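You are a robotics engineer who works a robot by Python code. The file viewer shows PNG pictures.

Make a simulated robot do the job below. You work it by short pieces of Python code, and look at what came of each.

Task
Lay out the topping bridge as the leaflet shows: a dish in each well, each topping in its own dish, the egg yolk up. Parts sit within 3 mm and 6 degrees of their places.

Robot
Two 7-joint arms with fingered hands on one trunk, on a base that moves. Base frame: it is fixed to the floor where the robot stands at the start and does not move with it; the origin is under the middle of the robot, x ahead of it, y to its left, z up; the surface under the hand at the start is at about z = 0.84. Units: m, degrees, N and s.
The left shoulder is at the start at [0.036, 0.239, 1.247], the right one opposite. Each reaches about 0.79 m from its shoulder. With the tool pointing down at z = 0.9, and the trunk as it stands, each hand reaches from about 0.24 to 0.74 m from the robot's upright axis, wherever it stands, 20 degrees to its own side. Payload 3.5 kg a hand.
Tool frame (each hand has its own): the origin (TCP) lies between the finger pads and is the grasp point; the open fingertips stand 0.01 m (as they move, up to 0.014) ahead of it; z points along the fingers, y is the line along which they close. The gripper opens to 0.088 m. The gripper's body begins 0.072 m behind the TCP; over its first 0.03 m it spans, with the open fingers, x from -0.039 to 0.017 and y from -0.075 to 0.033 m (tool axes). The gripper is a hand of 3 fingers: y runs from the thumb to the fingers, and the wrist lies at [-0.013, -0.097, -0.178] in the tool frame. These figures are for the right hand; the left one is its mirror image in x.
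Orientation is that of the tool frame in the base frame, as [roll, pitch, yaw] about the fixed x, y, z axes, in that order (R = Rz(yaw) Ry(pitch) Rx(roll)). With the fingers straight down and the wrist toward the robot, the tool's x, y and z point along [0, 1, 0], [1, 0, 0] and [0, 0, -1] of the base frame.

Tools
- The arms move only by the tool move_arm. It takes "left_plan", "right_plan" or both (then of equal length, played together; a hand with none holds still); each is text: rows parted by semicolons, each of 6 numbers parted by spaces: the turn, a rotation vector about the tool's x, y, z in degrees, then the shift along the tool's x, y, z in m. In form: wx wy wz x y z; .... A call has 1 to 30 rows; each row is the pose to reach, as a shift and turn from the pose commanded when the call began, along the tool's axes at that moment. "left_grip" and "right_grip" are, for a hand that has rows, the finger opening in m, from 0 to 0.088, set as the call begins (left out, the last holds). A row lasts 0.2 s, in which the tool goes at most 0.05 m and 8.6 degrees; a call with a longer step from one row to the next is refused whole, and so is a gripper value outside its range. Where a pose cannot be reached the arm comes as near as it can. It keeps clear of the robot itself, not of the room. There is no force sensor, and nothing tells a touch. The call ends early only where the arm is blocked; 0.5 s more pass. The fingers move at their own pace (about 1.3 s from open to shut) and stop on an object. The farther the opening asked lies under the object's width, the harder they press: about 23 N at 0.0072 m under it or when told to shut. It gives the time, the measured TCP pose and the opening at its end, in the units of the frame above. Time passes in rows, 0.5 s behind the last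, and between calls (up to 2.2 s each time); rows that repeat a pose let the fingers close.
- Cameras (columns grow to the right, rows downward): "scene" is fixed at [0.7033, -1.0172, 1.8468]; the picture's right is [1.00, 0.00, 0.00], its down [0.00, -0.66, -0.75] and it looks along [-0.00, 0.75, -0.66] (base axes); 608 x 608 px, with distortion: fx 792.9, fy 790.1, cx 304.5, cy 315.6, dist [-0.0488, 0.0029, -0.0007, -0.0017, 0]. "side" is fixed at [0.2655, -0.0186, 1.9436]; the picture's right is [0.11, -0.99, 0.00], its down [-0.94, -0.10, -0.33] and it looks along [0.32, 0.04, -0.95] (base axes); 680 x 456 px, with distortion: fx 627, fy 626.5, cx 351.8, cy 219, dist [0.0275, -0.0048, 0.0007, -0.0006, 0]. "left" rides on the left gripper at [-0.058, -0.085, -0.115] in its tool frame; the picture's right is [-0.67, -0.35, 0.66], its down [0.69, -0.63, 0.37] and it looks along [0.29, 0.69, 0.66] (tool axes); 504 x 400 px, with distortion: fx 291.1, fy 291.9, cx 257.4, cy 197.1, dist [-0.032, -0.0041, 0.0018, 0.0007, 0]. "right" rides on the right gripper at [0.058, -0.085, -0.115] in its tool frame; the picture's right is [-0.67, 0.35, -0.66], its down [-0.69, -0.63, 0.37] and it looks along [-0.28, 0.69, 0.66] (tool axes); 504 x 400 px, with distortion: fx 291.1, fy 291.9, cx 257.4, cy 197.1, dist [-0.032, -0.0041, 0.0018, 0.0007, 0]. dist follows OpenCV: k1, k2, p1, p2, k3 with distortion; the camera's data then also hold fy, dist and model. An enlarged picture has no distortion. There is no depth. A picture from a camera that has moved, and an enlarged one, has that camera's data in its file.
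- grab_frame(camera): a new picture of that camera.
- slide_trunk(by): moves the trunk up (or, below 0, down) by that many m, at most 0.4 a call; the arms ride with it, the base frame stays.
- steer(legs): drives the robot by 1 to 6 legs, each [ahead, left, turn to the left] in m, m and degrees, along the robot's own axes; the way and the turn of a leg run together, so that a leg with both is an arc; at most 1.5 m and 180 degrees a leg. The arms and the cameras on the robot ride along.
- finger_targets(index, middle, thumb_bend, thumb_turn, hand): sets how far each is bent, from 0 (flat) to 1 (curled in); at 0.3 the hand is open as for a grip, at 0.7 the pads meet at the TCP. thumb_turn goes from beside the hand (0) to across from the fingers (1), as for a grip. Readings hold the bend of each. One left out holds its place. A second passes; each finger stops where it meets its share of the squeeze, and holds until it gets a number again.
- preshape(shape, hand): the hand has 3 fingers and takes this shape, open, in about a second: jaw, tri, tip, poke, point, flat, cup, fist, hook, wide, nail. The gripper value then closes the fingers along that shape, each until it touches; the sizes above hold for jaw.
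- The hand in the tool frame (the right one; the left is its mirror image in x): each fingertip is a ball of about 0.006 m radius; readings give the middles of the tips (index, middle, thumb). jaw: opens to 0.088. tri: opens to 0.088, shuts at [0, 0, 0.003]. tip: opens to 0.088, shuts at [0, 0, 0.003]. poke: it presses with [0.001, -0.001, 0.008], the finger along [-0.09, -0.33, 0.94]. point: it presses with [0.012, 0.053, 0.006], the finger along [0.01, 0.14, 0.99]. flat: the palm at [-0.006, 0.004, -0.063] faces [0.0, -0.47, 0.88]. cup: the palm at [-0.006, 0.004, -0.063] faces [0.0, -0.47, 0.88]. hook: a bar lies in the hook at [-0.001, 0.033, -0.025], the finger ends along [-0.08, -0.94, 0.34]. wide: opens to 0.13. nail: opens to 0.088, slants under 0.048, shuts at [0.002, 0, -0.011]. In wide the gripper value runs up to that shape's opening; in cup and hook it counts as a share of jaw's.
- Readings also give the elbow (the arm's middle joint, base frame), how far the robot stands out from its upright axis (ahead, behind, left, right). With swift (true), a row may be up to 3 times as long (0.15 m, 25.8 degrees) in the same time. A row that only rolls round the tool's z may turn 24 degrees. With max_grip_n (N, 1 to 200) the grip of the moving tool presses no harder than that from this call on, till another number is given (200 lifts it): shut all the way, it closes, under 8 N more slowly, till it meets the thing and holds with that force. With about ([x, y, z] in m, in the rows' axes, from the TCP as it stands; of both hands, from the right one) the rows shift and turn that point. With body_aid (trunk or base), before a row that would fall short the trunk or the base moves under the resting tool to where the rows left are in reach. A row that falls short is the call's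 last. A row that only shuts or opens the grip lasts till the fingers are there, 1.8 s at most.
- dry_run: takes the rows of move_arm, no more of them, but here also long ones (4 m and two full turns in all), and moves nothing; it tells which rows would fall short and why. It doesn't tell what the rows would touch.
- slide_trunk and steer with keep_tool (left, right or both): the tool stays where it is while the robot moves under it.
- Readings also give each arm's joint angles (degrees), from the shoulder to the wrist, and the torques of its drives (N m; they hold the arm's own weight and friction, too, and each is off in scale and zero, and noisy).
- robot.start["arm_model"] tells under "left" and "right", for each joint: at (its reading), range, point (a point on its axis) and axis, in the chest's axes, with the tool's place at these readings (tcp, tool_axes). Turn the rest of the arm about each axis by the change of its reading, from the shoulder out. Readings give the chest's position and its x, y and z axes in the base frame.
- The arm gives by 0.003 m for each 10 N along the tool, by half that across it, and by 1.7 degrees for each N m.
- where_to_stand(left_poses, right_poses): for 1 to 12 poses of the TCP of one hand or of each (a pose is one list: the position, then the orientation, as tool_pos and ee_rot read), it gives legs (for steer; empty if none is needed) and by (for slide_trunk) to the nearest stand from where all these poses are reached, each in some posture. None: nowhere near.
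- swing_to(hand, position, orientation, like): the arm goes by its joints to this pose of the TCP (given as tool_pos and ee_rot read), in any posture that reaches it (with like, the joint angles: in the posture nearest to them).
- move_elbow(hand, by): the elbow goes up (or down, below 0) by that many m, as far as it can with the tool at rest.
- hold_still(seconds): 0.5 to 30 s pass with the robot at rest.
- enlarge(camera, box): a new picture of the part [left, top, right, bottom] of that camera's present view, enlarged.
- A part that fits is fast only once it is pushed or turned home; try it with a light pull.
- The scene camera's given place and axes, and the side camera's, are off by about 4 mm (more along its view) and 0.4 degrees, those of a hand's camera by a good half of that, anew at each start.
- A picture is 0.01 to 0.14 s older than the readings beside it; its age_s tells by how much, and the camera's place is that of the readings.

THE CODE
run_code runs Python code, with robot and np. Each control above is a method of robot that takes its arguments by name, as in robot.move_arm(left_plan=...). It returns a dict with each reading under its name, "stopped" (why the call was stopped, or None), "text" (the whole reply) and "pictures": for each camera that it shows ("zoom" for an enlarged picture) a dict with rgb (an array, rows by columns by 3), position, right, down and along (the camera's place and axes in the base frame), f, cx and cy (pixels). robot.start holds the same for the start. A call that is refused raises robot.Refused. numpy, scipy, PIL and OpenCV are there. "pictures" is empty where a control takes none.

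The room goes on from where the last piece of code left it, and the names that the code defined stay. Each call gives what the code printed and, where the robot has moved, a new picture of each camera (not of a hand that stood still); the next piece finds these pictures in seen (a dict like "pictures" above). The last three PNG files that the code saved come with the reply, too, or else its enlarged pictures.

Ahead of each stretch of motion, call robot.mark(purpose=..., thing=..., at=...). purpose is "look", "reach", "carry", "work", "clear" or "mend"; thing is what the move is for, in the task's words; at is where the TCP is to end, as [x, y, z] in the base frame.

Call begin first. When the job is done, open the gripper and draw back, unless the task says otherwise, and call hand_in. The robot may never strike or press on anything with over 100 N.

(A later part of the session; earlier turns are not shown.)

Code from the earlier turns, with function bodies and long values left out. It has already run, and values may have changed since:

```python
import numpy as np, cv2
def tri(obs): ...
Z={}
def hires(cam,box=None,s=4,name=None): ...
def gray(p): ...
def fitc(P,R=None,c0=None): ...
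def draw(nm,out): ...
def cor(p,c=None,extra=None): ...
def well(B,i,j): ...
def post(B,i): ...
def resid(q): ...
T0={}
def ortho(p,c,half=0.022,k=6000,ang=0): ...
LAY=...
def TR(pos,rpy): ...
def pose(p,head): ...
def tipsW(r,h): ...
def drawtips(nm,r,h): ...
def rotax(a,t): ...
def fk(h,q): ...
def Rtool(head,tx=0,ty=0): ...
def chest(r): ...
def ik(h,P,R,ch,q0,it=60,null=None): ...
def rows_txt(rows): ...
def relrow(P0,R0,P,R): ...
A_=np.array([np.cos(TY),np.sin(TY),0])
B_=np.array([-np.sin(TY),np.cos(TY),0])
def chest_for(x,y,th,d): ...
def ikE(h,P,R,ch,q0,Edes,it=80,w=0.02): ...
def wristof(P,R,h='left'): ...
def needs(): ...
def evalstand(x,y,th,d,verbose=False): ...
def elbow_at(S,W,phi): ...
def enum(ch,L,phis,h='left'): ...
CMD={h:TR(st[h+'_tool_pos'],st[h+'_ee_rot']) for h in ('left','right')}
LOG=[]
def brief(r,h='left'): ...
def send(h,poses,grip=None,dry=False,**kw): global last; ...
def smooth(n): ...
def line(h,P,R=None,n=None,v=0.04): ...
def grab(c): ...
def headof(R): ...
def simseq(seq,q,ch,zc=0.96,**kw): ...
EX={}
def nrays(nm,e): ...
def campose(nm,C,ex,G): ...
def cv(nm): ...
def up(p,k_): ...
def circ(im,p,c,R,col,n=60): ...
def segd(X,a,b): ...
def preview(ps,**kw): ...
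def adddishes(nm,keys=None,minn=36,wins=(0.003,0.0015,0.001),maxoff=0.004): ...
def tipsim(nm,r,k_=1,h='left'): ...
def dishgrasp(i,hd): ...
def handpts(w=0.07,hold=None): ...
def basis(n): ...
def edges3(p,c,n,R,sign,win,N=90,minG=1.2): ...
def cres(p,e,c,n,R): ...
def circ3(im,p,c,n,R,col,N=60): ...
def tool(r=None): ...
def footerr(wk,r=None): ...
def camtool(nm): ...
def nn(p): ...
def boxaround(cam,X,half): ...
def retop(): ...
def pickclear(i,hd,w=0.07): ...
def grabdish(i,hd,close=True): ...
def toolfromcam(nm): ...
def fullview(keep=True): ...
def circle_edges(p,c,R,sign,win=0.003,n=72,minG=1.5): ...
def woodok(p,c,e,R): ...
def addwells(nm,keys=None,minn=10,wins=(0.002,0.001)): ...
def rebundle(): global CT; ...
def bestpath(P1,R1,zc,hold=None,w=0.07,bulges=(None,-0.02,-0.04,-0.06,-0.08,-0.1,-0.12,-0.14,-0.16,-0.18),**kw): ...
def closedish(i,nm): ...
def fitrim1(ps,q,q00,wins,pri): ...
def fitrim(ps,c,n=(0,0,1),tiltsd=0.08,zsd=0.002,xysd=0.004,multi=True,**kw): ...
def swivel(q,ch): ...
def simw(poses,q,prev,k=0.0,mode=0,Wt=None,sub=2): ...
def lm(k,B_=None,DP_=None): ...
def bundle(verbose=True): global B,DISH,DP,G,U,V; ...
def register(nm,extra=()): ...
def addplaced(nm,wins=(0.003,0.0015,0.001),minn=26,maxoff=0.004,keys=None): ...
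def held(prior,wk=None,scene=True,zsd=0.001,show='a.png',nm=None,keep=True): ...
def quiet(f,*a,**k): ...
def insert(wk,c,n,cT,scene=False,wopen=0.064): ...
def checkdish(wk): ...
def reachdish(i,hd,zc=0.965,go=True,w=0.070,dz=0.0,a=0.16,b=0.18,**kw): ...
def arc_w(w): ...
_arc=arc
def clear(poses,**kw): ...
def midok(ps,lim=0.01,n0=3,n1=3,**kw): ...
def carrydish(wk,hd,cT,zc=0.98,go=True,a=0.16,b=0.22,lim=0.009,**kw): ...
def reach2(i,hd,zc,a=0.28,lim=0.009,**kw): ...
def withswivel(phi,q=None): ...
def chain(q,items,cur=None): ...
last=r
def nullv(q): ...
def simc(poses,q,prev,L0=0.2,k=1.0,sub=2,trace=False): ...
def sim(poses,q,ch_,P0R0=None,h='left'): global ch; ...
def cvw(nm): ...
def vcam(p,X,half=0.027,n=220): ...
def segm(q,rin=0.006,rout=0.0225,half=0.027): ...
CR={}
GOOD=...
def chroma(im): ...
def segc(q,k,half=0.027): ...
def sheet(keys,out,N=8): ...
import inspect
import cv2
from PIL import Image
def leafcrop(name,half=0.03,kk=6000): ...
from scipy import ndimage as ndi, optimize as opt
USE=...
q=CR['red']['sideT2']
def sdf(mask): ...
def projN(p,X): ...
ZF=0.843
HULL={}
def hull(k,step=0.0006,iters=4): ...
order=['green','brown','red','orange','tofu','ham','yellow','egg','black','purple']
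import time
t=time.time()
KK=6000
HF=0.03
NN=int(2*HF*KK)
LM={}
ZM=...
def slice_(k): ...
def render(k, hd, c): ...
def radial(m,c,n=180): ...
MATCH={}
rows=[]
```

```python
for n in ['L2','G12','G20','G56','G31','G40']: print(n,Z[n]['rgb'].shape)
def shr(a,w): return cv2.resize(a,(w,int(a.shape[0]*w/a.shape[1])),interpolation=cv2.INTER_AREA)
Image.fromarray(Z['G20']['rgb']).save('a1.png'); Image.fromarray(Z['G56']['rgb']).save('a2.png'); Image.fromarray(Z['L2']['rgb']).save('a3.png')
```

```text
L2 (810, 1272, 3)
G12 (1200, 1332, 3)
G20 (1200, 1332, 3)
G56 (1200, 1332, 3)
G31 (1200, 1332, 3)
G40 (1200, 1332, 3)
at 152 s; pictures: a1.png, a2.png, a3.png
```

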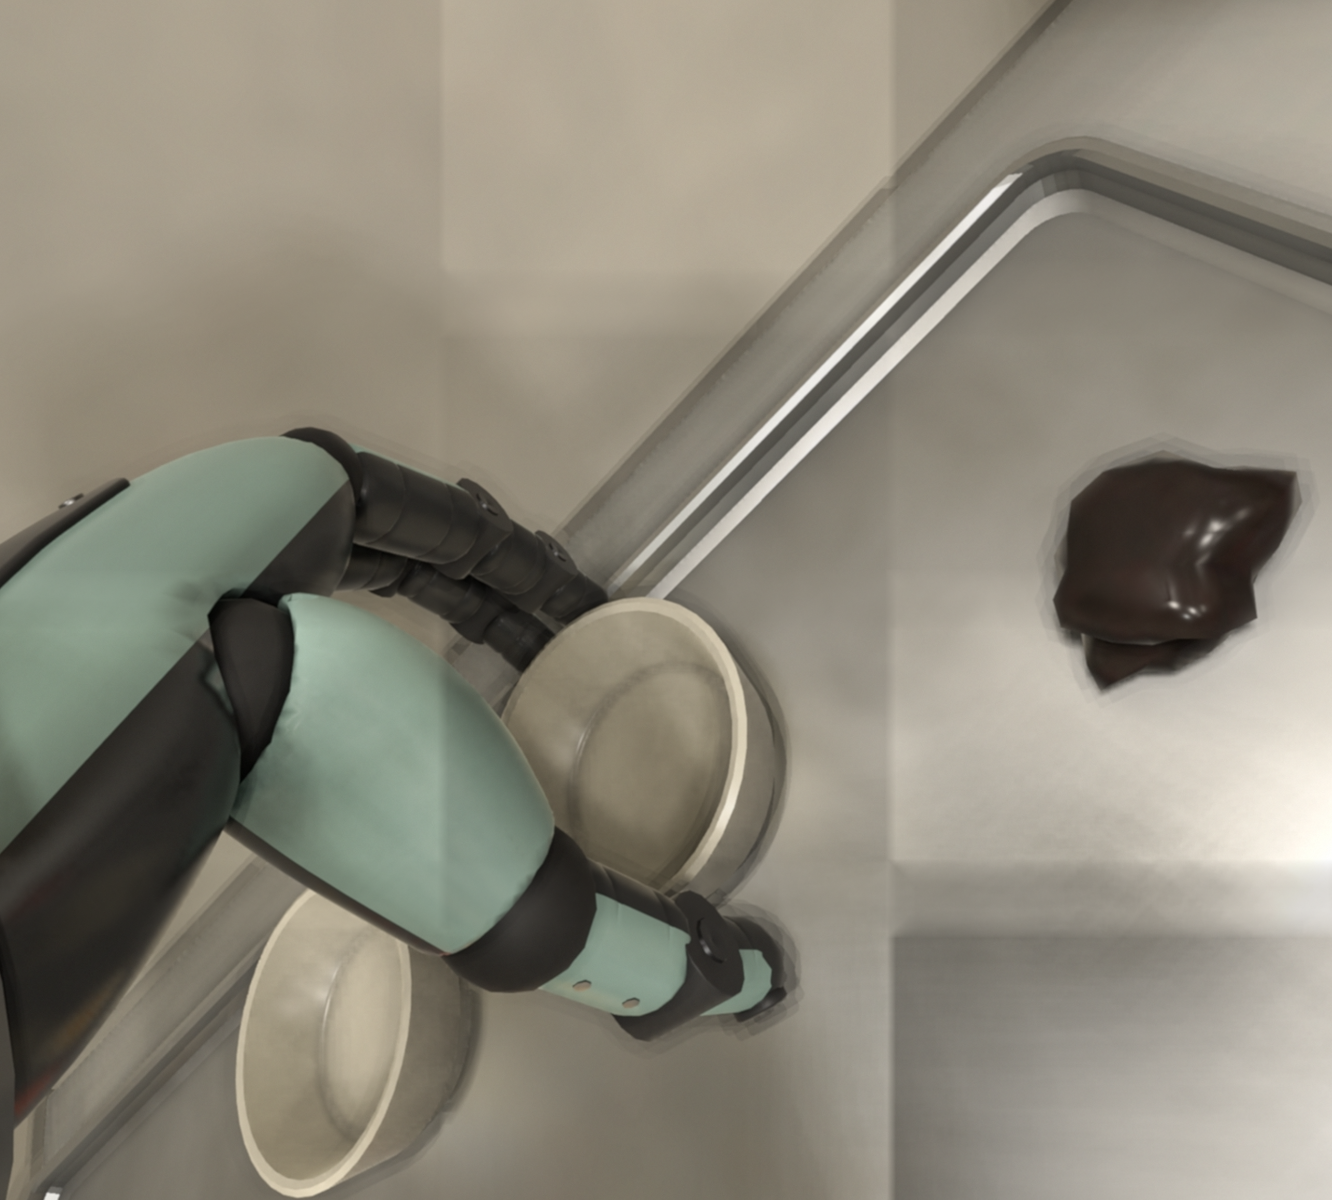

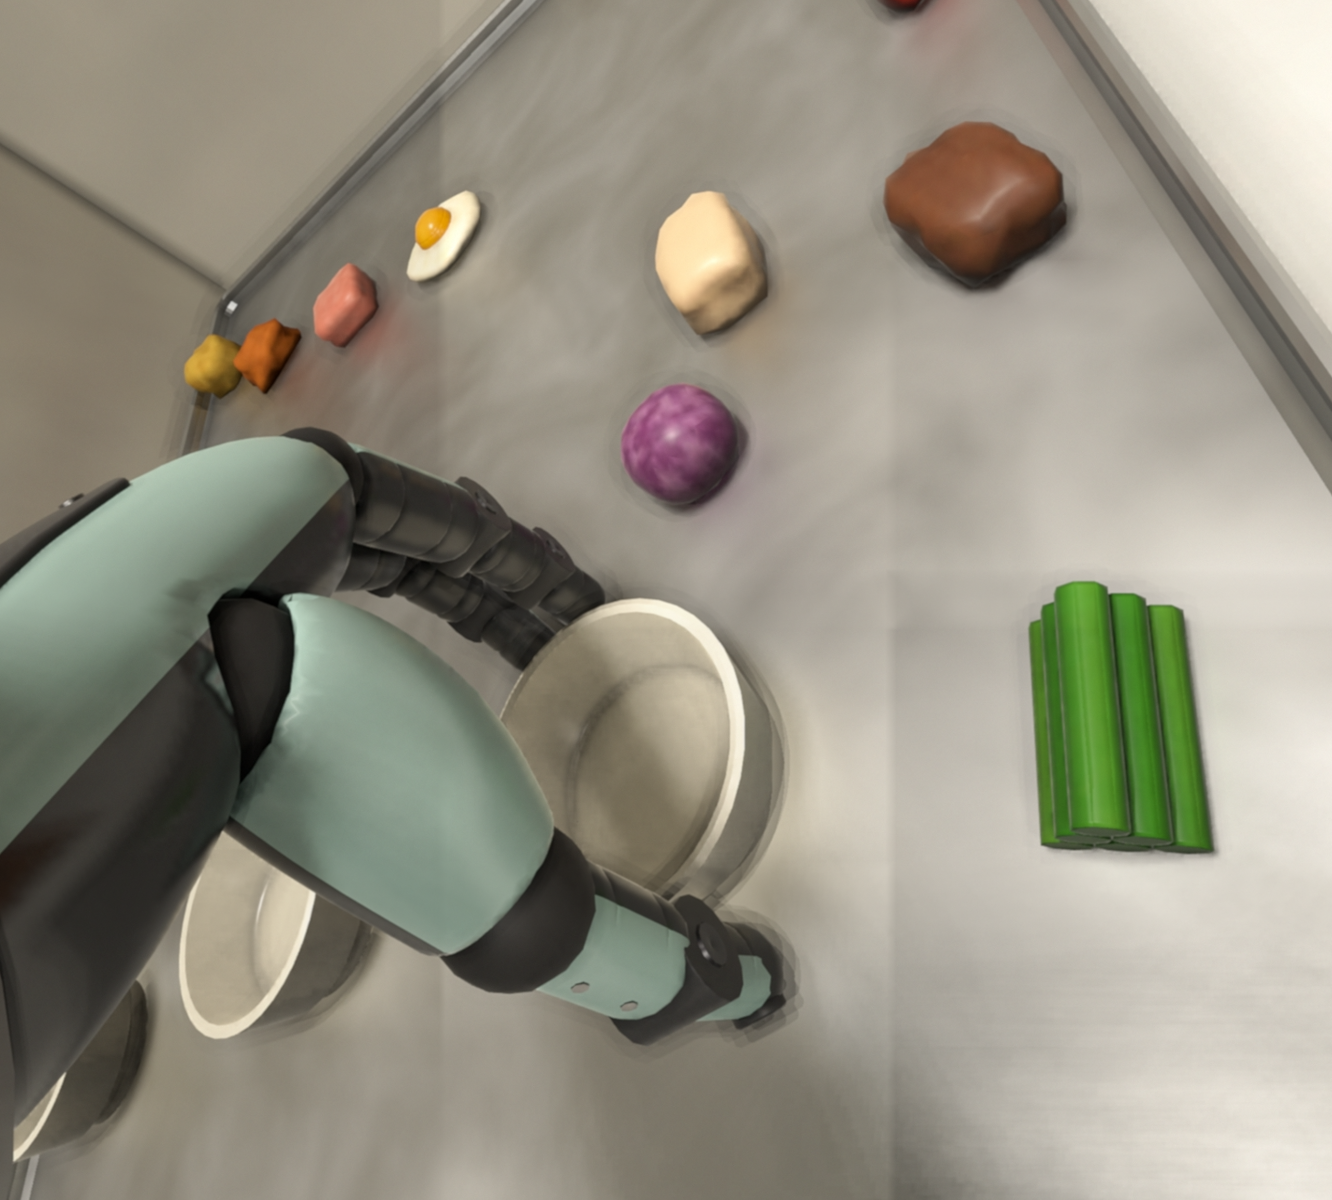

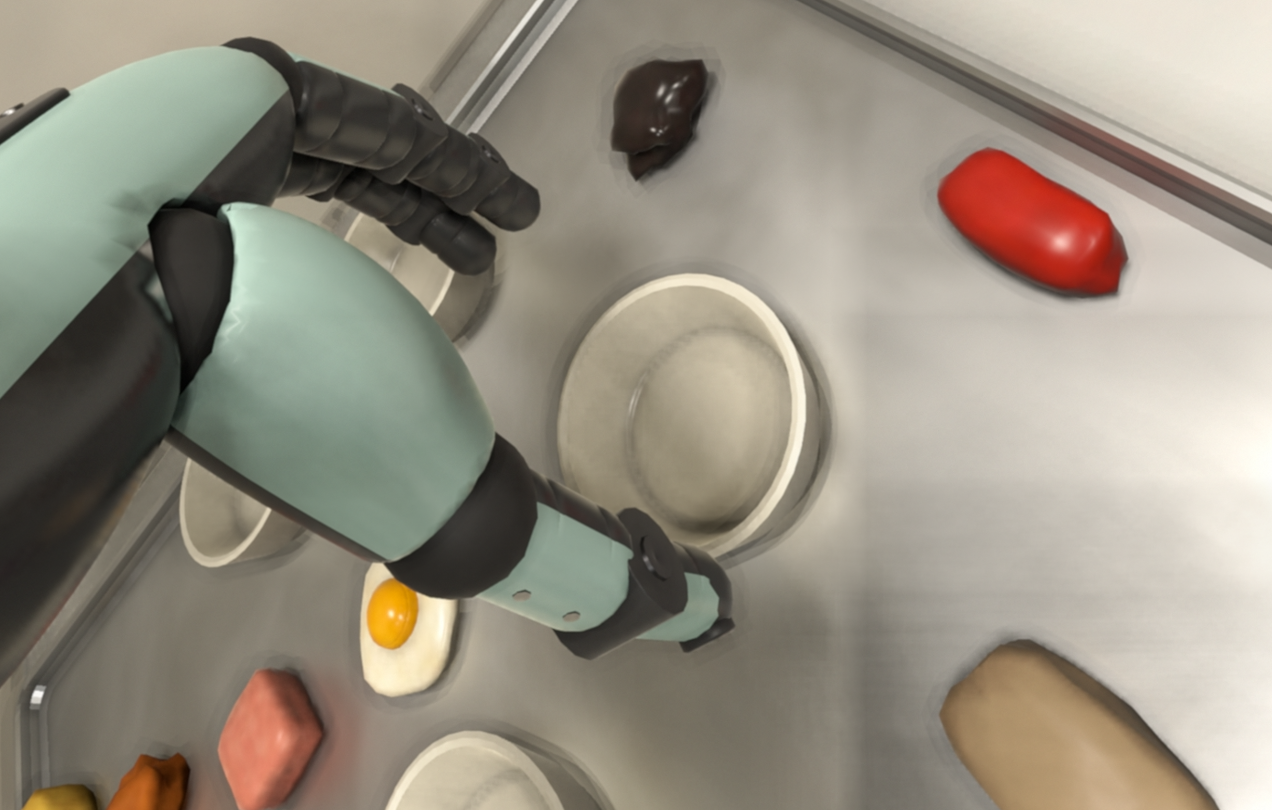

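```python
print(A_,B_)
for k_ in order: print(k_, round(float(np.array(T0[k_])@A_),4) if len(A_)==3 else round(float(np.array(T0[k_])[:2]@A_),4), round(float(np.array(T0[k_])[:len(B_)]@B_),4))
A3=np.r_[A_[:2],0];B3=np.r_[B_[:2],0]
def xsec(nm,a,b0,b1,z0=0.835,z1=0.865,res=10000):
    p=cv(nm); bb,zz=np.meshgrid(np.arange(b0,b1,1/res),np.arange(z1,z0,-1/res))
    X=a*A3+bb[...,None]*B3+zz[...,None]*np.array([0,0,1.])
    uv=projN(p,X.reshape(-1,3)).reshape(bb.shape+(2,)).astype(np.float32)
    im=cv2.remap(Z[nm]['rgb'],uv[...,0],uv[...,1],cv2.INTER_CUBIC).copy()
    for b in np.arange(np.ceil(b0*200)/200,b1,0.005): cv2.line(im,(int((b-b0)*res),0),(int((b-b0)*res),8 if round(b*200)%2 else 16),(0,0,255),1)
    for z in np.arange(0.835,z1,0.005): cv2.line(im,(0,int((z1-z)*res)),(8 if round(z*200)%2 else 16,int((z1-z)*res)),(0,0,255),1)
    cv2.line(im,(0,int((z1-ZF)*res)),(im.shape[1],int((z1-ZF)*res)),(0,255,0),1)
    cv2.putText(im,nm,(20,40),0,0.8,(255,255,0),2)
    return im
br=float(np.array(T0['red'])@B3); print(br)
b0=-0.035;b1=0.015
r1=[xsec(n,0.735,b0,b1) for n in ['sideT2','scT2','L2']]
r2=[xsec(n,0.70,b0,b1) for n in ['G56','L0','R0']]
Image.fromarray(np.vstack([np.hstack(r1),np.hstack(r2)])).save('xs.png')
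```

```text
[0.9895 0.1444 0.    ] [-0.1444  0.9895  0.    ]
green 0.5717 0.0294
brown 0.6741 0.0191
red 0.7642 0.0114
orange 0.8371 0.2964
tofu 0.7049 0.0736
ham 0.8214 0.2365
yellow 0.8611 0.3427
egg 0.8155 0.1795
black 0.8596 0.0377
purple 0.6558 0.0886
0.01140316381287061
at 152 s; pictures: xs.png
```

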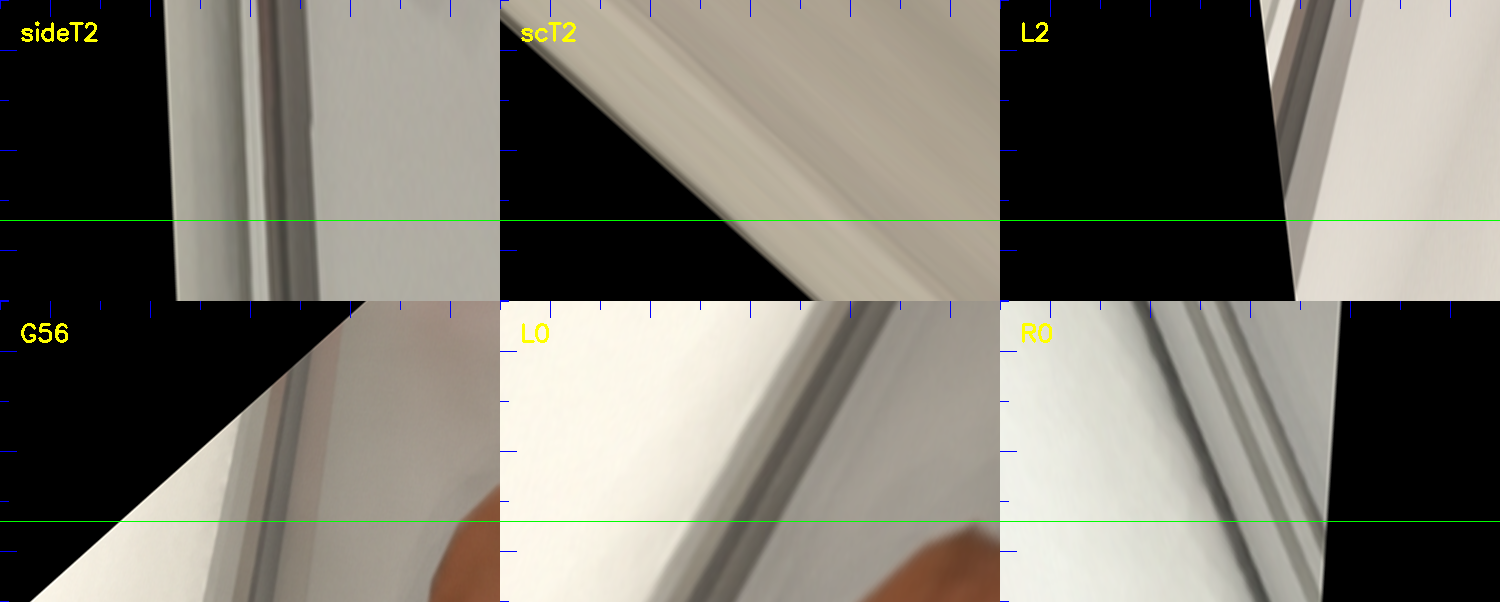

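```python
def rays_for(k,tol=2.0):
    h=HULL[k]; c=np.array(T0[k]); S={v:sdf(CR[k][v]['mask']) for v in USE[k]}; out=[]
    for v in USE[k]:
        q=CR[k][v]; m=ndi.binary_erosion(q['mask']>0,iterations=1); cs,_=cv2.findContours(m.astype(np.uint8),cv2.RETR_EXTERNAL,cv2.CHAIN_APPROX_NONE); cc=max(cs,key=len)[::5,0].astype(float)-h['off'][v]
        d=np.array(q['along'])[None]+((cc[:,0]-q['cx'])/q['f'])[:,None]*np.array(q['right'])+((cc[:,1]-q['cy'])/q['f'])[:,None]*np.array(q['down'])
        D=np.linalg.norm(c-np.array(q['position'])); s=D+np.arange(-0.025,0.025,0.0007)
        X=np.array(q['position'])+d[:,None,:]*s[None,:,None]; Xf=X.reshape(-1,3)
        w=np.full(len(Xf),-99.)
        for u in USE[k]:
            if u==v: continue
            uv=projN(CR[k][u],Xf)+h['off'][u]; w=np.maximum(w,ndi.map_coordinates(S[u],[uv[:,1],uv[:,0]],order=1,cval=99))
        w=np.maximum(w*54/220,(ZF-Xf[:,2])*1000); w=np.maximum(w,(Xf[:,2]-ZF-HT[k])*1000)
        w=w.reshape(X.shape[:2]); ok=w.min(1)<1.0
        out.append((X[ok][...,:2],np.maximum(w[ok],0),np.full(ok.sum(),2.0 if v=='sideT2' else 1.0)))
    return [np.concatenate([o[i] for o in out]) for i in range(3)]
HT={'green':0.019,'brown':0.020,'red':0.017,'orange':0.019,'tofu':0.019,'ham':0.0155,'yellow':0.023,'egg':0.014,'black':0.016,'purple':0.023}
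COH={}
def coh(k,hds=np.arange(-180,180,4)):
    XY,W,wt=rays_for(k); h=HULL[k]; SL=sdf(LM[k]['m'])/6; cl=np.array(LM[k]['c'])
    sel=h['z']<ZF+HT[k]; ST=sdf(h['H'][:,:,sel].any(2))*0.6
    cs,_=cv2.findContours(LM[k]['m'],cv2.RETR_EXTERNAL,cv2.CHAIN_APPROX_NONE); cc=(max(cs,key=len)[::5,0]-cl)/KK; rr,uu=cc[:,0],-cc[:,1]
    keep=W<3; 
    def cost(hd,c):
        a=np.radians(hd); d=XY[keep]-c; u=d[:,0]*np.cos(a)+d[:,1]*np.sin(a); r=d[:,0]*np.sin(a)-d[:,1]*np.cos(a)
        s=np.full(W.shape,9.); s[keep]=ndi.map_coordinates(SL,[cl[1]-u*KK,cl[0]+r*KK],order=1,cval=20)
        e=np.maximum(np.maximum(s,0),W).min(1)-W.min(1)
        X=c[0]+uu*np.cos(a)+rr*np.sin(a); Y=c[1]+uu*np.sin(a)-rr*np.cos(a)
        e2=np.maximum(ndi.map_coordinates(ST,[(X-h['x'][0])/0.0006,(Y-h['y'][0])/0.0006],order=1,cval=9)+0.3,0)
        return np.sum(wt*e**2)/wt.sum()+np.mean(e2**2)
    res=[]; c0=np.array(T0[k][:2])
    for hd in hds:
        r=opt.minimize(lambda o:cost(hd,c0+o/1000),[0,0],method='Nelder-Mead',options=dict(initial_simplex=[[0,0],[1,0],[0,1]],xatol=0.1,fatol=1e-3)); res.append((hd,np.sqrt(r.fun),*(c0+r.x/1000)))
    res=np.array(res); COH[k]=res; e=res[:,1]; n=len(e)
    loc=[s for s in range(n) if e[s]<=e[s-1] and e[s]<=e[(s+1)%n]]; loc.sort(key=lambda s:e[s])
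    print(k,[(int(res[s,0]),round(float(e[s]),3),np.round(res[s,2:],4).tolist()) for s in loc[:4]])
t=time.time()
for k_ in order[1:]: coh(k_)
print(time.time()-t)
```

```text
brown [(-64, 0.671, [0.664, 0.1164]), (120, 0.753, [0.6634, 0.116])]
red [(96, 0.934, [0.7547, 0.1213]), (-80, 1.075, [0.7549, 0.1217])]
orange [(-96, 0.495, [0.7846, 0.4134]), (92, 0.506, [0.7848, 0.4134]), (76, 0.508, [0.7848, 0.4131]), (-124, 0.59, [0.7844, 0.4133])]
tofu [(104, 0.677, [0.6871, 0.1742]), (-76, 0.764, [0.6863, 0.1751])]
ham [(108, 0.361, [0.7792, 0.3524]), (-72, 0.367, [0.7788, 0.3531]), (-160, 0.501, [0.7794, 0.3529]), (20, 0.505, [0.7785, 0.3525])]
yellow [(-12, 0.153, [0.8024, 0.4657]), (168, 0.156, [0.802, 0.4641]), (100, 0.897, [0.8023, 0.4646]), (-76, 0.902, [0.8019, 0.4637])]
egg [(152, 0.109, [0.7812, 0.2953]), (-28, 0.115, [0.7804, 0.2958]), (-20, 0.115, [0.7805, 0.2957]), (64, 0.18, [0.7803, 0.2943])]
black [(36, 0.488, [0.841, 0.1595]), (-112, 0.992, [0.8413, 0.1608]), (-156, 1.321, [0.8403, 0.1599])]
purple [(92, 0.629, [0.6355, 0.1818]), (-92, 0.73, [0.6352, 0.183]), (-84, 0.733, [0.635, 0.183]), (-140, 0.738, [0.6354, 0.1827])]
67.7212347984314
at 152 s; pictures: none, as the robot has not moved
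```

```python
def greenpts(x,y,yaw,r=0.00333,L=0.0325,zf=ZF):
    d=np.array([np.cos(yaw),np.sin(yaw),0]); n=np.array([-np.sin(yaw),np.cos(yaw),0]); out=[]
    t=np.radians(np.arange(0,360,20))
    for (s,h) in [(-2,1),(0,1),(2,1),(-1,1+3**.5),(1,1+3**.5),(0,1+2*3**.5)]:
        ring=np.array([x,y,zf])+np.outer(s*r+r*np.cos(t),n)+np.outer(h*r+r*np.sin(t),[0,0,1])
        out.append((ring-d*L/2,ring+d*L/2))
    return out
def drawgreen(q,par,K=3):
    a=cv2.resize(q['rgb'],None,fx=K,fy=K,interpolation=cv2.INTER_CUBIC).copy()
    for r0,r1 in greenpts(*par):
        for r_ in (r0,r1): cv2.polylines(a,[np.round((projN(q,r_)+0.5)*K).astype(np.int32)],True,(255,0,255),1)
    return a
def gmask(q):
    a=q['rgb'].astype(float); bg=np.median(a[:15].reshape(-1,3),0); g=a[...,1]-0.5*(a[...,0]+a[...,2]); m=(g>12)|(a.mean(2)<0.5*bg.mean())
    m=ndi.binary_opening(m,iterations=1); lab,n=ndi.label(m); m=lab==lab[110,110]; return ndi.binary_fill_holes(m)
def gfit(views,p0):
    data=[]
    for v in views:
        q=CR['green'][v]; m=gmask(q); q['mask']=m.astype(np.uint8); ys,xs=np.nonzero(m^ndi.binary_erosion(m)); data.append((q,np.c_[xs,ys].astype(float)))
    ang=np.radians(np.arange(0,360,5)); Dn=np.c_[np.cos(ang),np.sin(ang)]
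    def res(p):
        P=np.vstack([np.vstack(rr) for rr in greenpts(p[0],p[1],p[2],p[3],p[4],p[5])]); o=[]
        for q,pts in data: o.append((projN(q,P)@Dn.T).max(0)-(pts@Dn.T).max(0)-0.5)
        return np.concatenate(o)
    r=opt.least_squares(res,p0,loss='soft_l1',x_scale=[1e-3,1e-3,.03,1e-3,1e-3,1e-3]); return r.x,np.sqrt(np.mean(r.fun**2))
for vs in (['sideT2','scT2'],['sideT2','scT2','G56'],['sideT2','scT2','G56','L0']):
    GP,e=gfit(vs,[0.5614,0.1117,np.radians(-6),0.00333,0.0325,ZF]); print(vs,np.round(GP,4),np.degrees(GP[2]),e)
GP,e=gfit(['sideT2','scT2'],GP)
Image.fromarray(np.hstack([drawgreen(CR['green'][v],GP,2) for v in ['sideT2','scT2','G56','L0']])).save('g.png')
```

```text
['sideT2', 'scT2'] [ 0.5614  0.1121 -0.1075  0.0033  0.032   0.844 ] -6.15716809359992 0.8444800618997167
['sideT2', 'scT2', 'G56'] [ 0.5614  0.1122 -0.1059  0.0033  0.032   0.844 ] -6.065532210954933 0.780765299474676
['sideT2', 'scT2', 'G56', 'L0'] [ 0.5613  0.1121 -0.1087  0.0033  0.032   0.8439] -6.225790769547804 28.10693049038586
at 152 s; pictures: g.png
```

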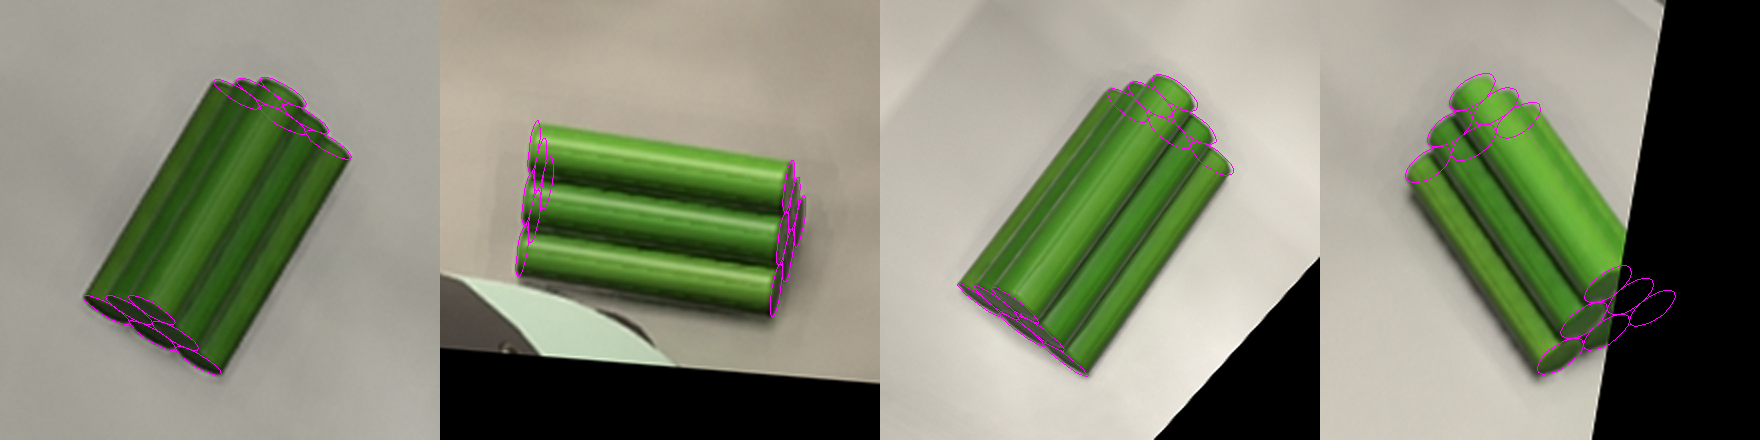

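```python
print(last.keys()); print(last['text'])
print(CMD['left'])
print(robot.start['arm_model']['left'].keys() if hasattr(robot.start['arm_model']['left'],'keys') else '')
print([ (j.get('range')) for j in robot.start['arm_model']['left']['joints']] if 'joints' in robot.start['arm_model']['left'] else robot.start['arm_model']['left'])
```

```text
dict_keys(['stopped', 'text', 'time_s', 'left_tool_pos', 'left_ee_rot', 'left_width', 'left_shape', 'left_bend', 'left_fingertips', 'left_joint angles', 'left_joint torques', 'left_elbow', 'right_tool_pos', 'right_ee_rot', 'right_width', 'right_shape', 'right_bend', 'right_fingertips', 'right_joint angles', 'right_joint torques', 'right_elbow', "left joints allow a turn about the tool's z of", 'trunk travel left (down, up)', 'robot x, y, heading', 'stands out', 'chest position', 'chest axes', 'pictures'])
time_s: 151.5
left_tool_pos: [0.5596, -0.042, 0.8727]
left_ee_rot: [179.9, 0.3, 144.0]
left_width: 0.0649
left_shape: jaw
left_bend: [0.42, 0.41, 0.41, 0.99]
left_fingertips: [[-0.005, 0.037, 0.0032], [0.0084, 0.0373, 0.0041], [0.0004, -0.0395, 0.0033]]
left_joint angles: [4.5, -1.6, 16.9, 117.1, 25.9, -159.5, 148.9]
left_joint torques: [4.69, 1.98, -0.66, 5.01, -0.18, -0.38, 0.14]
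left_elbow: [0.3045, 0.0771, 0.9424]
right_tool_pos: [0.0656, -0.4267, 1.1217]
right_ee_rot: [-179.8, 0.0, 28.7]
right_width: 0.0875
right_shape: jaw
right_bend: [0.3, 0.3, 0.3, 0.97]
right_fingertips: [[0.004, 0.0495, 0.0017], [-0.009, 0.0501, 0.0029], [-0.0003, -0.0506, 0.0008]]
right_joint angles: [81.7, 83.8, -67.0, 141.2, -142.5, 92.2, -125.9]
right_joint torques: [8.31, 3.37, 5.15, -1.34, -0.39, -0.19, 0.05]
right_elbow: [-0.278, -0.3884, 1.3198]
left joints allow a turn about the tool's z of: [140.0, -20.0]
trunk travel left (down, up): [-0.32, 0.134]
robot x, y, heading: [0.0674, 0.0171, -61.3]
stands out: [0.454, 0.248, 0.461, 0.558]
chest position: [0.0568, 0.0277, 1.2435]
chest axes: [[0.4796, -0.876, -0.051], [0.8772, 0.4802, 0.0004], [0.0241, -0.045, 0.9987]]
(array([ 0.5603, -0.0421,  0.8715]), array([[-0.809 ,  0.5878,  0.    ],
       [ 0.5878,  0.809 ,  0.    ],
       [ 0.    ,  0.    , -1.    ]]))
dict_keys(['at', 'range', 'point', 'axis', 'slides', 'tcp', 'tool_axes'])
{'at': [34.3, 25.69, 12.32, 119.97, 91.39, -155.18, 76.73], 'range': [[-66.0, 170.0], [-23.0, 147.0], [-147.0, 147.0], [2.0, 144.0], [-164.0, 164.0], [-164.0, 164.0], [-172.0, 172.0]], 'point': [[0.0368, 0.173, 0.0011], [0.048, 0.2394, 0.0044], [0.0985, 0.274, -0.062], [0.2391, 0.3555, -0.1993], [0.3013, 0.3505, -0.1264], [0.3797, 0.3186, 0.0486], [0.4151, 0.3186, 0.0065]], 'axis': [[0.0008, -0.9553, -0.2955], [0.8247, -0.1665, 0.5405], [-0.5592, -0.3827, 0.7354], [0.2583, -0.9233, -0.2841], [-0.4031, 0.1642, -0.9003], [-0.967, -0.199, -0.1589], [-0.643, -0.0003, 0.7659]], 'slides': [False, False, False, False, False, False, False], 'tcp': [0.4858, 0.306, -0.1239], 'tool_axes': [[-0.0003, 1.0, 0.0001], [0.9986, 0.0003, 0.0526], [0.0526, 0.0002, -0.9986]]}
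at 152 s; pictures: none, as the robot has not moved
```

```python
import dis
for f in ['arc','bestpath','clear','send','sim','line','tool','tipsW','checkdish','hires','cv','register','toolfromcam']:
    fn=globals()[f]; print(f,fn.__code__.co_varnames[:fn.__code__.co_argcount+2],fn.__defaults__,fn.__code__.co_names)
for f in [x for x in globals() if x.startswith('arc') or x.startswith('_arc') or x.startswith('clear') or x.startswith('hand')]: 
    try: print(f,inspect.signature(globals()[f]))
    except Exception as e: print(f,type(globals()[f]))
print(LOG[-3:] if len(str(LOG[-3:]))<3000 else str(LOG[-1])[:1500])
```

```text
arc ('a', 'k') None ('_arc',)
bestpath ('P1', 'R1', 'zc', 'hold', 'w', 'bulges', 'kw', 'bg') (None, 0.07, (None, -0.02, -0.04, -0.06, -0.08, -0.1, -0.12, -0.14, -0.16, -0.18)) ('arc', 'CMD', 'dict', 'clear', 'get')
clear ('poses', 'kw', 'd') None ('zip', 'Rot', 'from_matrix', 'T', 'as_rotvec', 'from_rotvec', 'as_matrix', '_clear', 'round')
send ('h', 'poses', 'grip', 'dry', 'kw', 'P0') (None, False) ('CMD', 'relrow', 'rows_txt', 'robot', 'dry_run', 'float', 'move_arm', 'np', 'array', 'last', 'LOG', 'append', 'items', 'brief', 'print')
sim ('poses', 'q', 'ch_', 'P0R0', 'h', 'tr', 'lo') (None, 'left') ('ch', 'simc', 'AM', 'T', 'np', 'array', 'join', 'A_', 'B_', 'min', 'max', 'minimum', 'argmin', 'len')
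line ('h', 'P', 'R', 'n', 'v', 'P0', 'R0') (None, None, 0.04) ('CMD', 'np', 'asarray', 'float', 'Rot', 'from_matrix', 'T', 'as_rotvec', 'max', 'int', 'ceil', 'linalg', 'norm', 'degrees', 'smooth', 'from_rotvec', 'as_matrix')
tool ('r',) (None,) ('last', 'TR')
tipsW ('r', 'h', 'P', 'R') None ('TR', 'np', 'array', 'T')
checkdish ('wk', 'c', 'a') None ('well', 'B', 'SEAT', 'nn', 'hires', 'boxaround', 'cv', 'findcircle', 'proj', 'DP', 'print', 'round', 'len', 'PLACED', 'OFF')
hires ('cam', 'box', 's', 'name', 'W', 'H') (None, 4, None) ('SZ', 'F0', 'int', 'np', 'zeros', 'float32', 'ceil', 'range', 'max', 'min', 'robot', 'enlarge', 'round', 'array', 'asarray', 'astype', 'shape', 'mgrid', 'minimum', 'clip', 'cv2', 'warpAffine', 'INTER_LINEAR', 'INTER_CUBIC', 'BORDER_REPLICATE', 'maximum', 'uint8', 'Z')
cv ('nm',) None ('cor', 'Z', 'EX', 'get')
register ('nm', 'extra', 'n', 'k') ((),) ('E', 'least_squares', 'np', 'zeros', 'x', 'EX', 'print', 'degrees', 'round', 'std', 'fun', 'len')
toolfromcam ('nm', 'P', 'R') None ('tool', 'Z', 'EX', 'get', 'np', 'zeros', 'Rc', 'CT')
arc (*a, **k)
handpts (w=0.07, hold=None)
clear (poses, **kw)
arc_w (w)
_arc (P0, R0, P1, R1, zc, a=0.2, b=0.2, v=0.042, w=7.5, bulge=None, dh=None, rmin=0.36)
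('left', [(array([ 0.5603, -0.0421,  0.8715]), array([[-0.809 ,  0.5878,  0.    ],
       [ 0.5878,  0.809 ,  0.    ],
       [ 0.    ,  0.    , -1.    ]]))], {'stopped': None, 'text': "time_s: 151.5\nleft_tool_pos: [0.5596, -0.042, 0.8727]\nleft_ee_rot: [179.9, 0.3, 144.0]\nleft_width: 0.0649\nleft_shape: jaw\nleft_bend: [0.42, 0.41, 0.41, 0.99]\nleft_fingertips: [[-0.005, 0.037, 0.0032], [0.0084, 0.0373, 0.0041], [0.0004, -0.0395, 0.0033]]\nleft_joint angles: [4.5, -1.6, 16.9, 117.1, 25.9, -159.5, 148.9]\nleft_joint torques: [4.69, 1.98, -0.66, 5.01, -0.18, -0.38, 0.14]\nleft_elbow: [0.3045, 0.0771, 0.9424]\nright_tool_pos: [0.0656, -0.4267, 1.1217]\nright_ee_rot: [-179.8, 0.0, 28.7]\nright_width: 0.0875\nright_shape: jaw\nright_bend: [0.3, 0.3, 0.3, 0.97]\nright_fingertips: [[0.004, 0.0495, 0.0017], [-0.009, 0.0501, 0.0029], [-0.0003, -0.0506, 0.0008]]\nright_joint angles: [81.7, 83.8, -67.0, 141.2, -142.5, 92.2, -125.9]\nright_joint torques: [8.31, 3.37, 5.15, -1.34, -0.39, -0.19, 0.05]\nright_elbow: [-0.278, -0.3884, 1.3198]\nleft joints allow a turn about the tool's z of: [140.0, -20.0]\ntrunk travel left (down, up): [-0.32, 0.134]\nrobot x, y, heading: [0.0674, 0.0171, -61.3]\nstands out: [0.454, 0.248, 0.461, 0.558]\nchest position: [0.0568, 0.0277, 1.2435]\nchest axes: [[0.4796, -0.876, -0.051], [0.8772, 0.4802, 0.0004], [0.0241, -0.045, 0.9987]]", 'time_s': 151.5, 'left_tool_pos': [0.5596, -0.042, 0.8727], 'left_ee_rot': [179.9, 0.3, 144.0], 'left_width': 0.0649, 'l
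at 152 s; pictures: none, as the robot has not moved
```

```python
HDg=np.degrees(GP[2])+90
Pg=np.array([GP[0],GP[1],0.893])
P0,R0=CMD['left']
poses=_arc(P0,R0,Pg,Rtool(HDg),0.945,a=0.33,b=0.2,rmin=0.26)
for P,R in poses: print(np.round(P,4),round(headof(R),1))
print(clear(poses,w=0.064,q=last['left_joint angles']))
print(sim(poses,np.array(last['left_joint angles']),chest(last),CMD['left']))
r=send('left',poses,dry=True); print(r['text'] if isinstance(r,dict) else r)
```

```text
[ 0.5603 -0.0421  0.8775] 54.0
[ 0.5603 -0.0421  0.8903] 54.0
[ 0.5603 -0.0421  0.9101] 54.0
[ 0.5603 -0.0421  0.9299] 54.0
[ 0.5611 -0.0256  0.945 ] 56.8
[0.5618 0.0084 0.945 ] 63.0
[0.5618 0.0405 0.945 ] 69.2
[0.5616 0.0711 0.9426] 75.3
[0.5614 0.101  0.9316] 81.5
[0.5614 0.1121 0.9118] 83.8
[0.5614 0.1121 0.8989] 83.8
[0.5614 0.1121 0.893 ] 83.8
[('W01', 0.0013, 0.0), ('post', 0.0062, 0.0), ('bridge', 0.0074, 0.0), ('rail', 0.0113, 0.0), ('W00', 0.016, 0.0), ('table', 0.0245, 0.0), ('W11', 0.0258, 0.7), ('green', 0.0277, 11.0)]
(array([   7.2911,   -8.5083,   49.1641,  125.9557,   16.4864, -158.1837,  140.3156]), 'q 7 -8 49 125 16 -158 140 | E a0.29 b0.02 z0.94 | zmin 0.943 bmax 0.029 err 0.0019 margin 2(j6) rows 12')
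every row is in reach
left fingertips at the last pose, as now bent (base frame): [[0.57, 0.149, 0.891], [0.556, 0.151, 0.89], [0.557, 0.074, 0.891]]
at 152 s; pictures: scene, side
```

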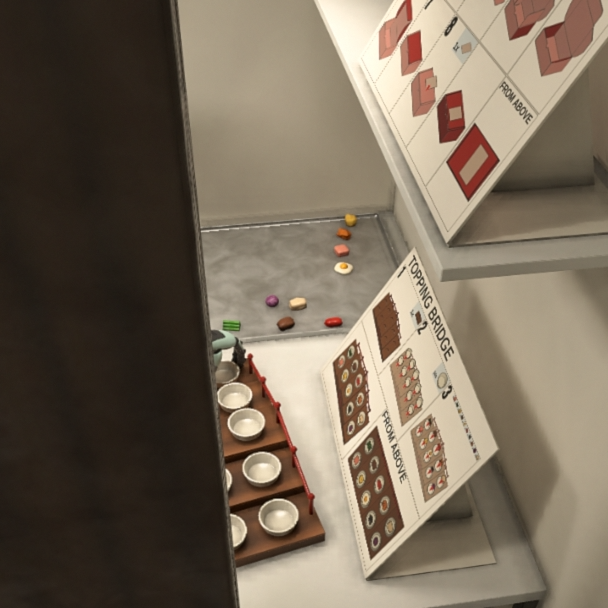

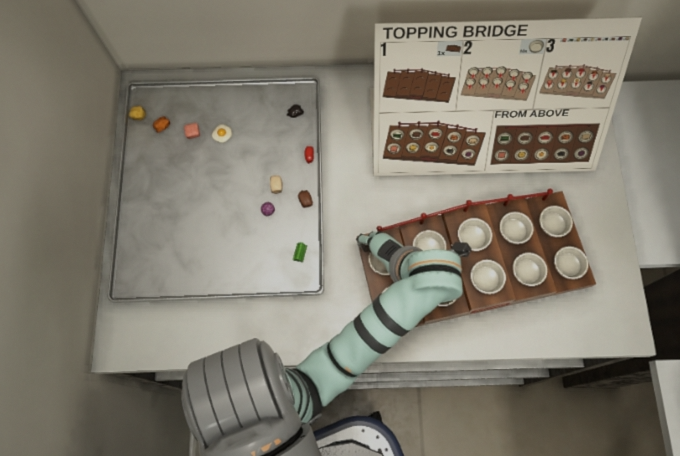

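```python
robot.mark(purpose='reach',thing='green topping',at=[float(GP[0]),float(GP[1]),0.852])
r=send('left',poses)
last=robot.preshape(shape='tip',hand='left'); print(last['text'])
nm=nn('H'); hires('left',[60,0,504,400],3,nm); print(nm)
P,R=tool(); n2=nn('sc'); hires('scene',boxaround('scene',P+np.array([0,0,0.02]),48),6,n2); print(n2)
Image.fromarray(Z[nm]['rgb']).save('a1.png'); Image.fromarray(Z[n2]['rgb']).save('a2.png')
```

```text
t 154.4 stopped None pos [0.5624 0.1121 0.8945] rot [179.8, 0.2, 173.7] w 0.0654
  q [5.8, -7.8, 47.9, 126.6, 20.4, -161.2, 143.8] elbow a0.291 b0.023 z0.943 chest [0.0568, 0.0279, 1.2434]
  err mm [1.0458 0.005  1.5   ] deg [ 0.1771 -0.2205 -0.1425] tips [[-0.0054, 0.038, 0.0024], [0.0084, 0.0373, 0.0041], [0.0004, -0.0395, 0.0033]]
time_s: 155.3
left_tool_pos: [0.5624, 0.1123, 0.8946]
left_ee_rot: [179.8, 0.2, 173.7]
left_width: 0.0807
left_shape: tip
left_bend: [0.31, 0.9, 0.34, 0.98]
left_fingertips: [[0.0002, 0.0489, 0.0024], [0.008, -0.0032, -0.0353], [-0.0003, -0.0499, 0.0006]]
left_joint angles: [5.8, -7.8, 48.0, 126.6, 20.5, -161.3, 143.8]
left_joint torques: [2.84, 3.12, -1.09, 4.82, -0.16, -0.35, 0.11]
left_elbow: [0.2842, 0.0648, 0.9428]
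right_tool_pos: [0.0657, -0.4267, 1.1217]
right_ee_rot: [-179.8, 0.0, 28.7]
right_width: 0.0875
right_shape: jaw
right_bend: [0.3, 0.3, 0.3, 0.97]
right_fingertips: [[0.004, 0.0495, 0.0017], [-0.009, 0.0501, 0.0029], [-0.0003, -0.0506, 0.0008]]
right_joint angles: [81.7, 83.7, -67.0, 141.2, -142.4, 92.2, -126.0]
right_joint torques: [8.33, 3.6, 5.17, -1.31, -0.38, -0.19, 0.05]
right_elbow: [-0.278, -0.3884, 1.3198]
trunk travel left (down, up): [-0.32, 0.134]
robot x, y, heading: [0.0674, 0.0171, -61.3]
stands out: [0.454, 0.248, 0.519, 0.558]
chest position: [0.0568, 0.028, 1.2434]
chest axes: [[0.4796, -0.876, -0.0509], [0.8772, 0.4802, 0.0003], [0.0242, -0.0448, 0.9987]]
H74
sc75
at 166 s; pictures: scene, left, side, a1.png, a2.png
```

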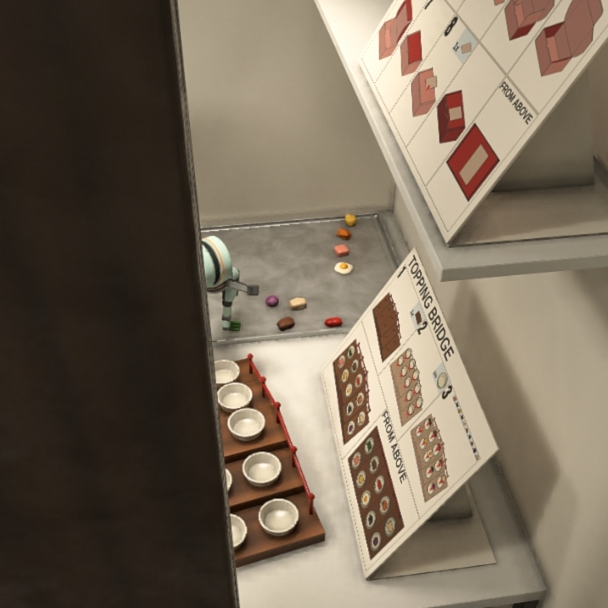

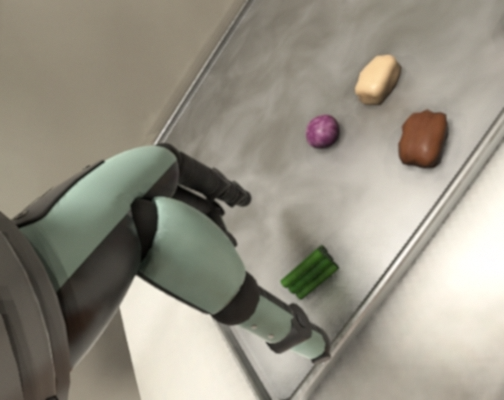

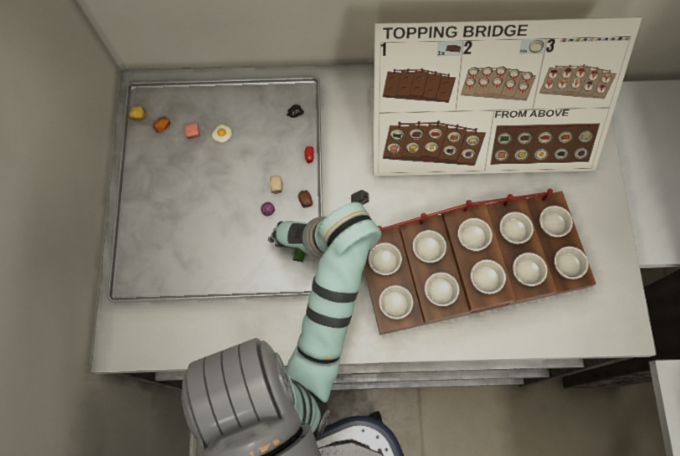

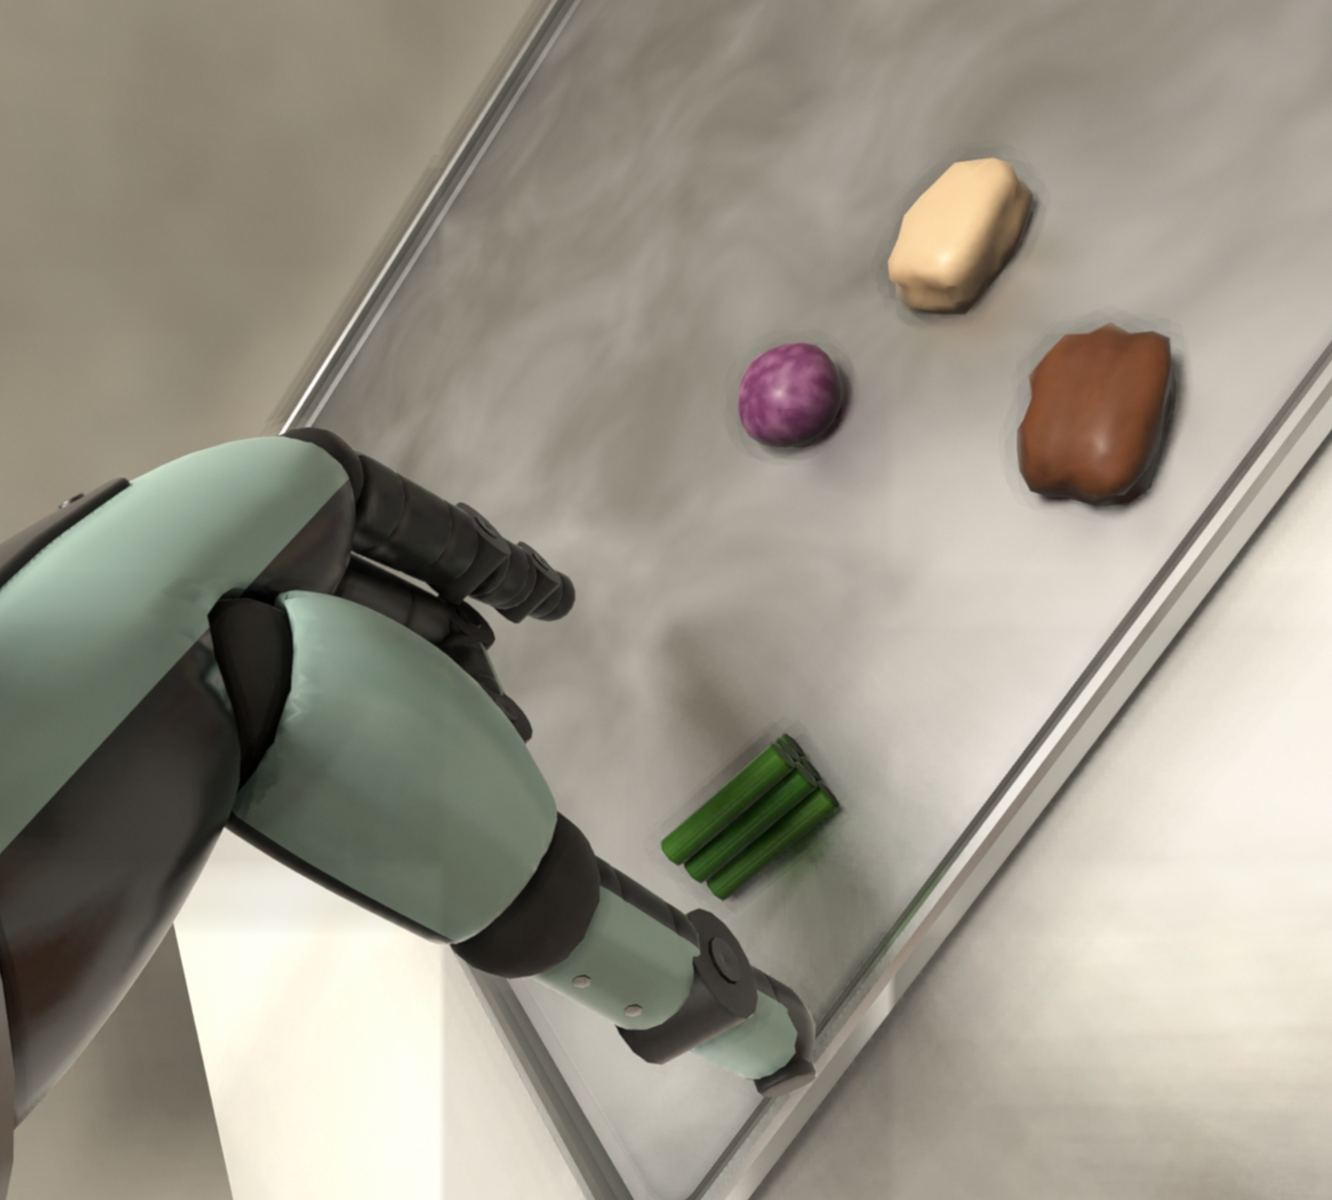

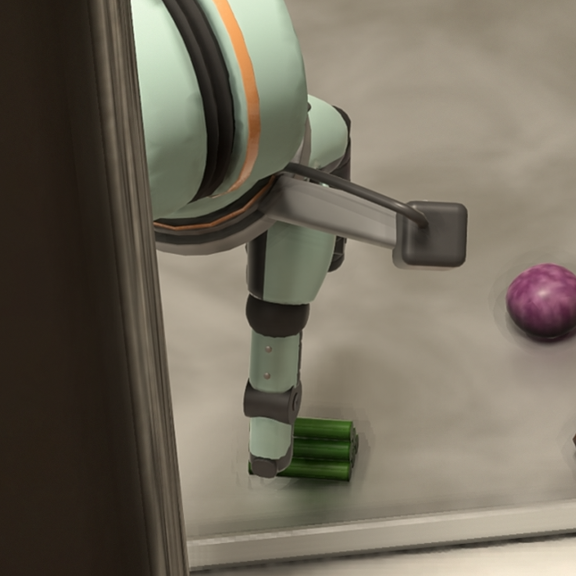

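```python
checkdish((0,1))
def overlay_green(nm,par,cam=None,K=3):
    q=vcam(cam if cam is not None else cv(nm),np.array([par[0],par[1],par[5]+0.008])); return q,drawgreen(q,par,K)
q,a=overlay_green('H74',GP); print(EX.get('H74'))
CR['green']['H74']=q
G2,e=gfit(['H74'],GP); print(np.round(G2,4),e)
def gfit2(q,p0,free=(0,1,2)):
    m=gmask(q); ys,xs=np.nonzero(m^ndi.binary_erosion(m)); pts=np.c_[xs,ys].astype(float)
    ang=np.radians(np.arange(0,360,5)); Dn=np.c_[np.cos(ang),np.sin(ang)]; p0=np.array(p0,float)
    def res(x):
        p=p0.copy(); p[list(free)]=x
        P=np.vstack([np.vstack(rr) for rr in greenpts(*p)]); return (projN(q,P)@Dn.T).max(0)-(pts@Dn.T).max(0)-0.5
    r=opt.least_squares(res,p0[list(free)],loss='soft_l1',x_scale=np.array([1e-3,1e-3,.03,1e-3,1e-3,1e-3])[list(free)]); p=p0.copy(); p[list(free)]=r.x; return p,np.sqrt(np.mean(r.fun**2))
G2,e=gfit2(q,GP); print(np.round(G2,4),np.degrees(G2[2]),e)
Image.fromarray(np.hstack([a,drawgreen(q,G2,3)])).save('g.png')
```

```text
dish (0, 1) side: off mm [0.5894 1.2277] R 0.02897 72
None
[ 0.3276  0.5367 -0.1303  0.0198  0.1739  0.0777] 3.3472949048451137
[ 0.5604  0.1117 -0.1361  0.0033  0.032   0.844 ] -7.796976014977768 4.49770814883021
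at 169 s; pictures: g.png
```

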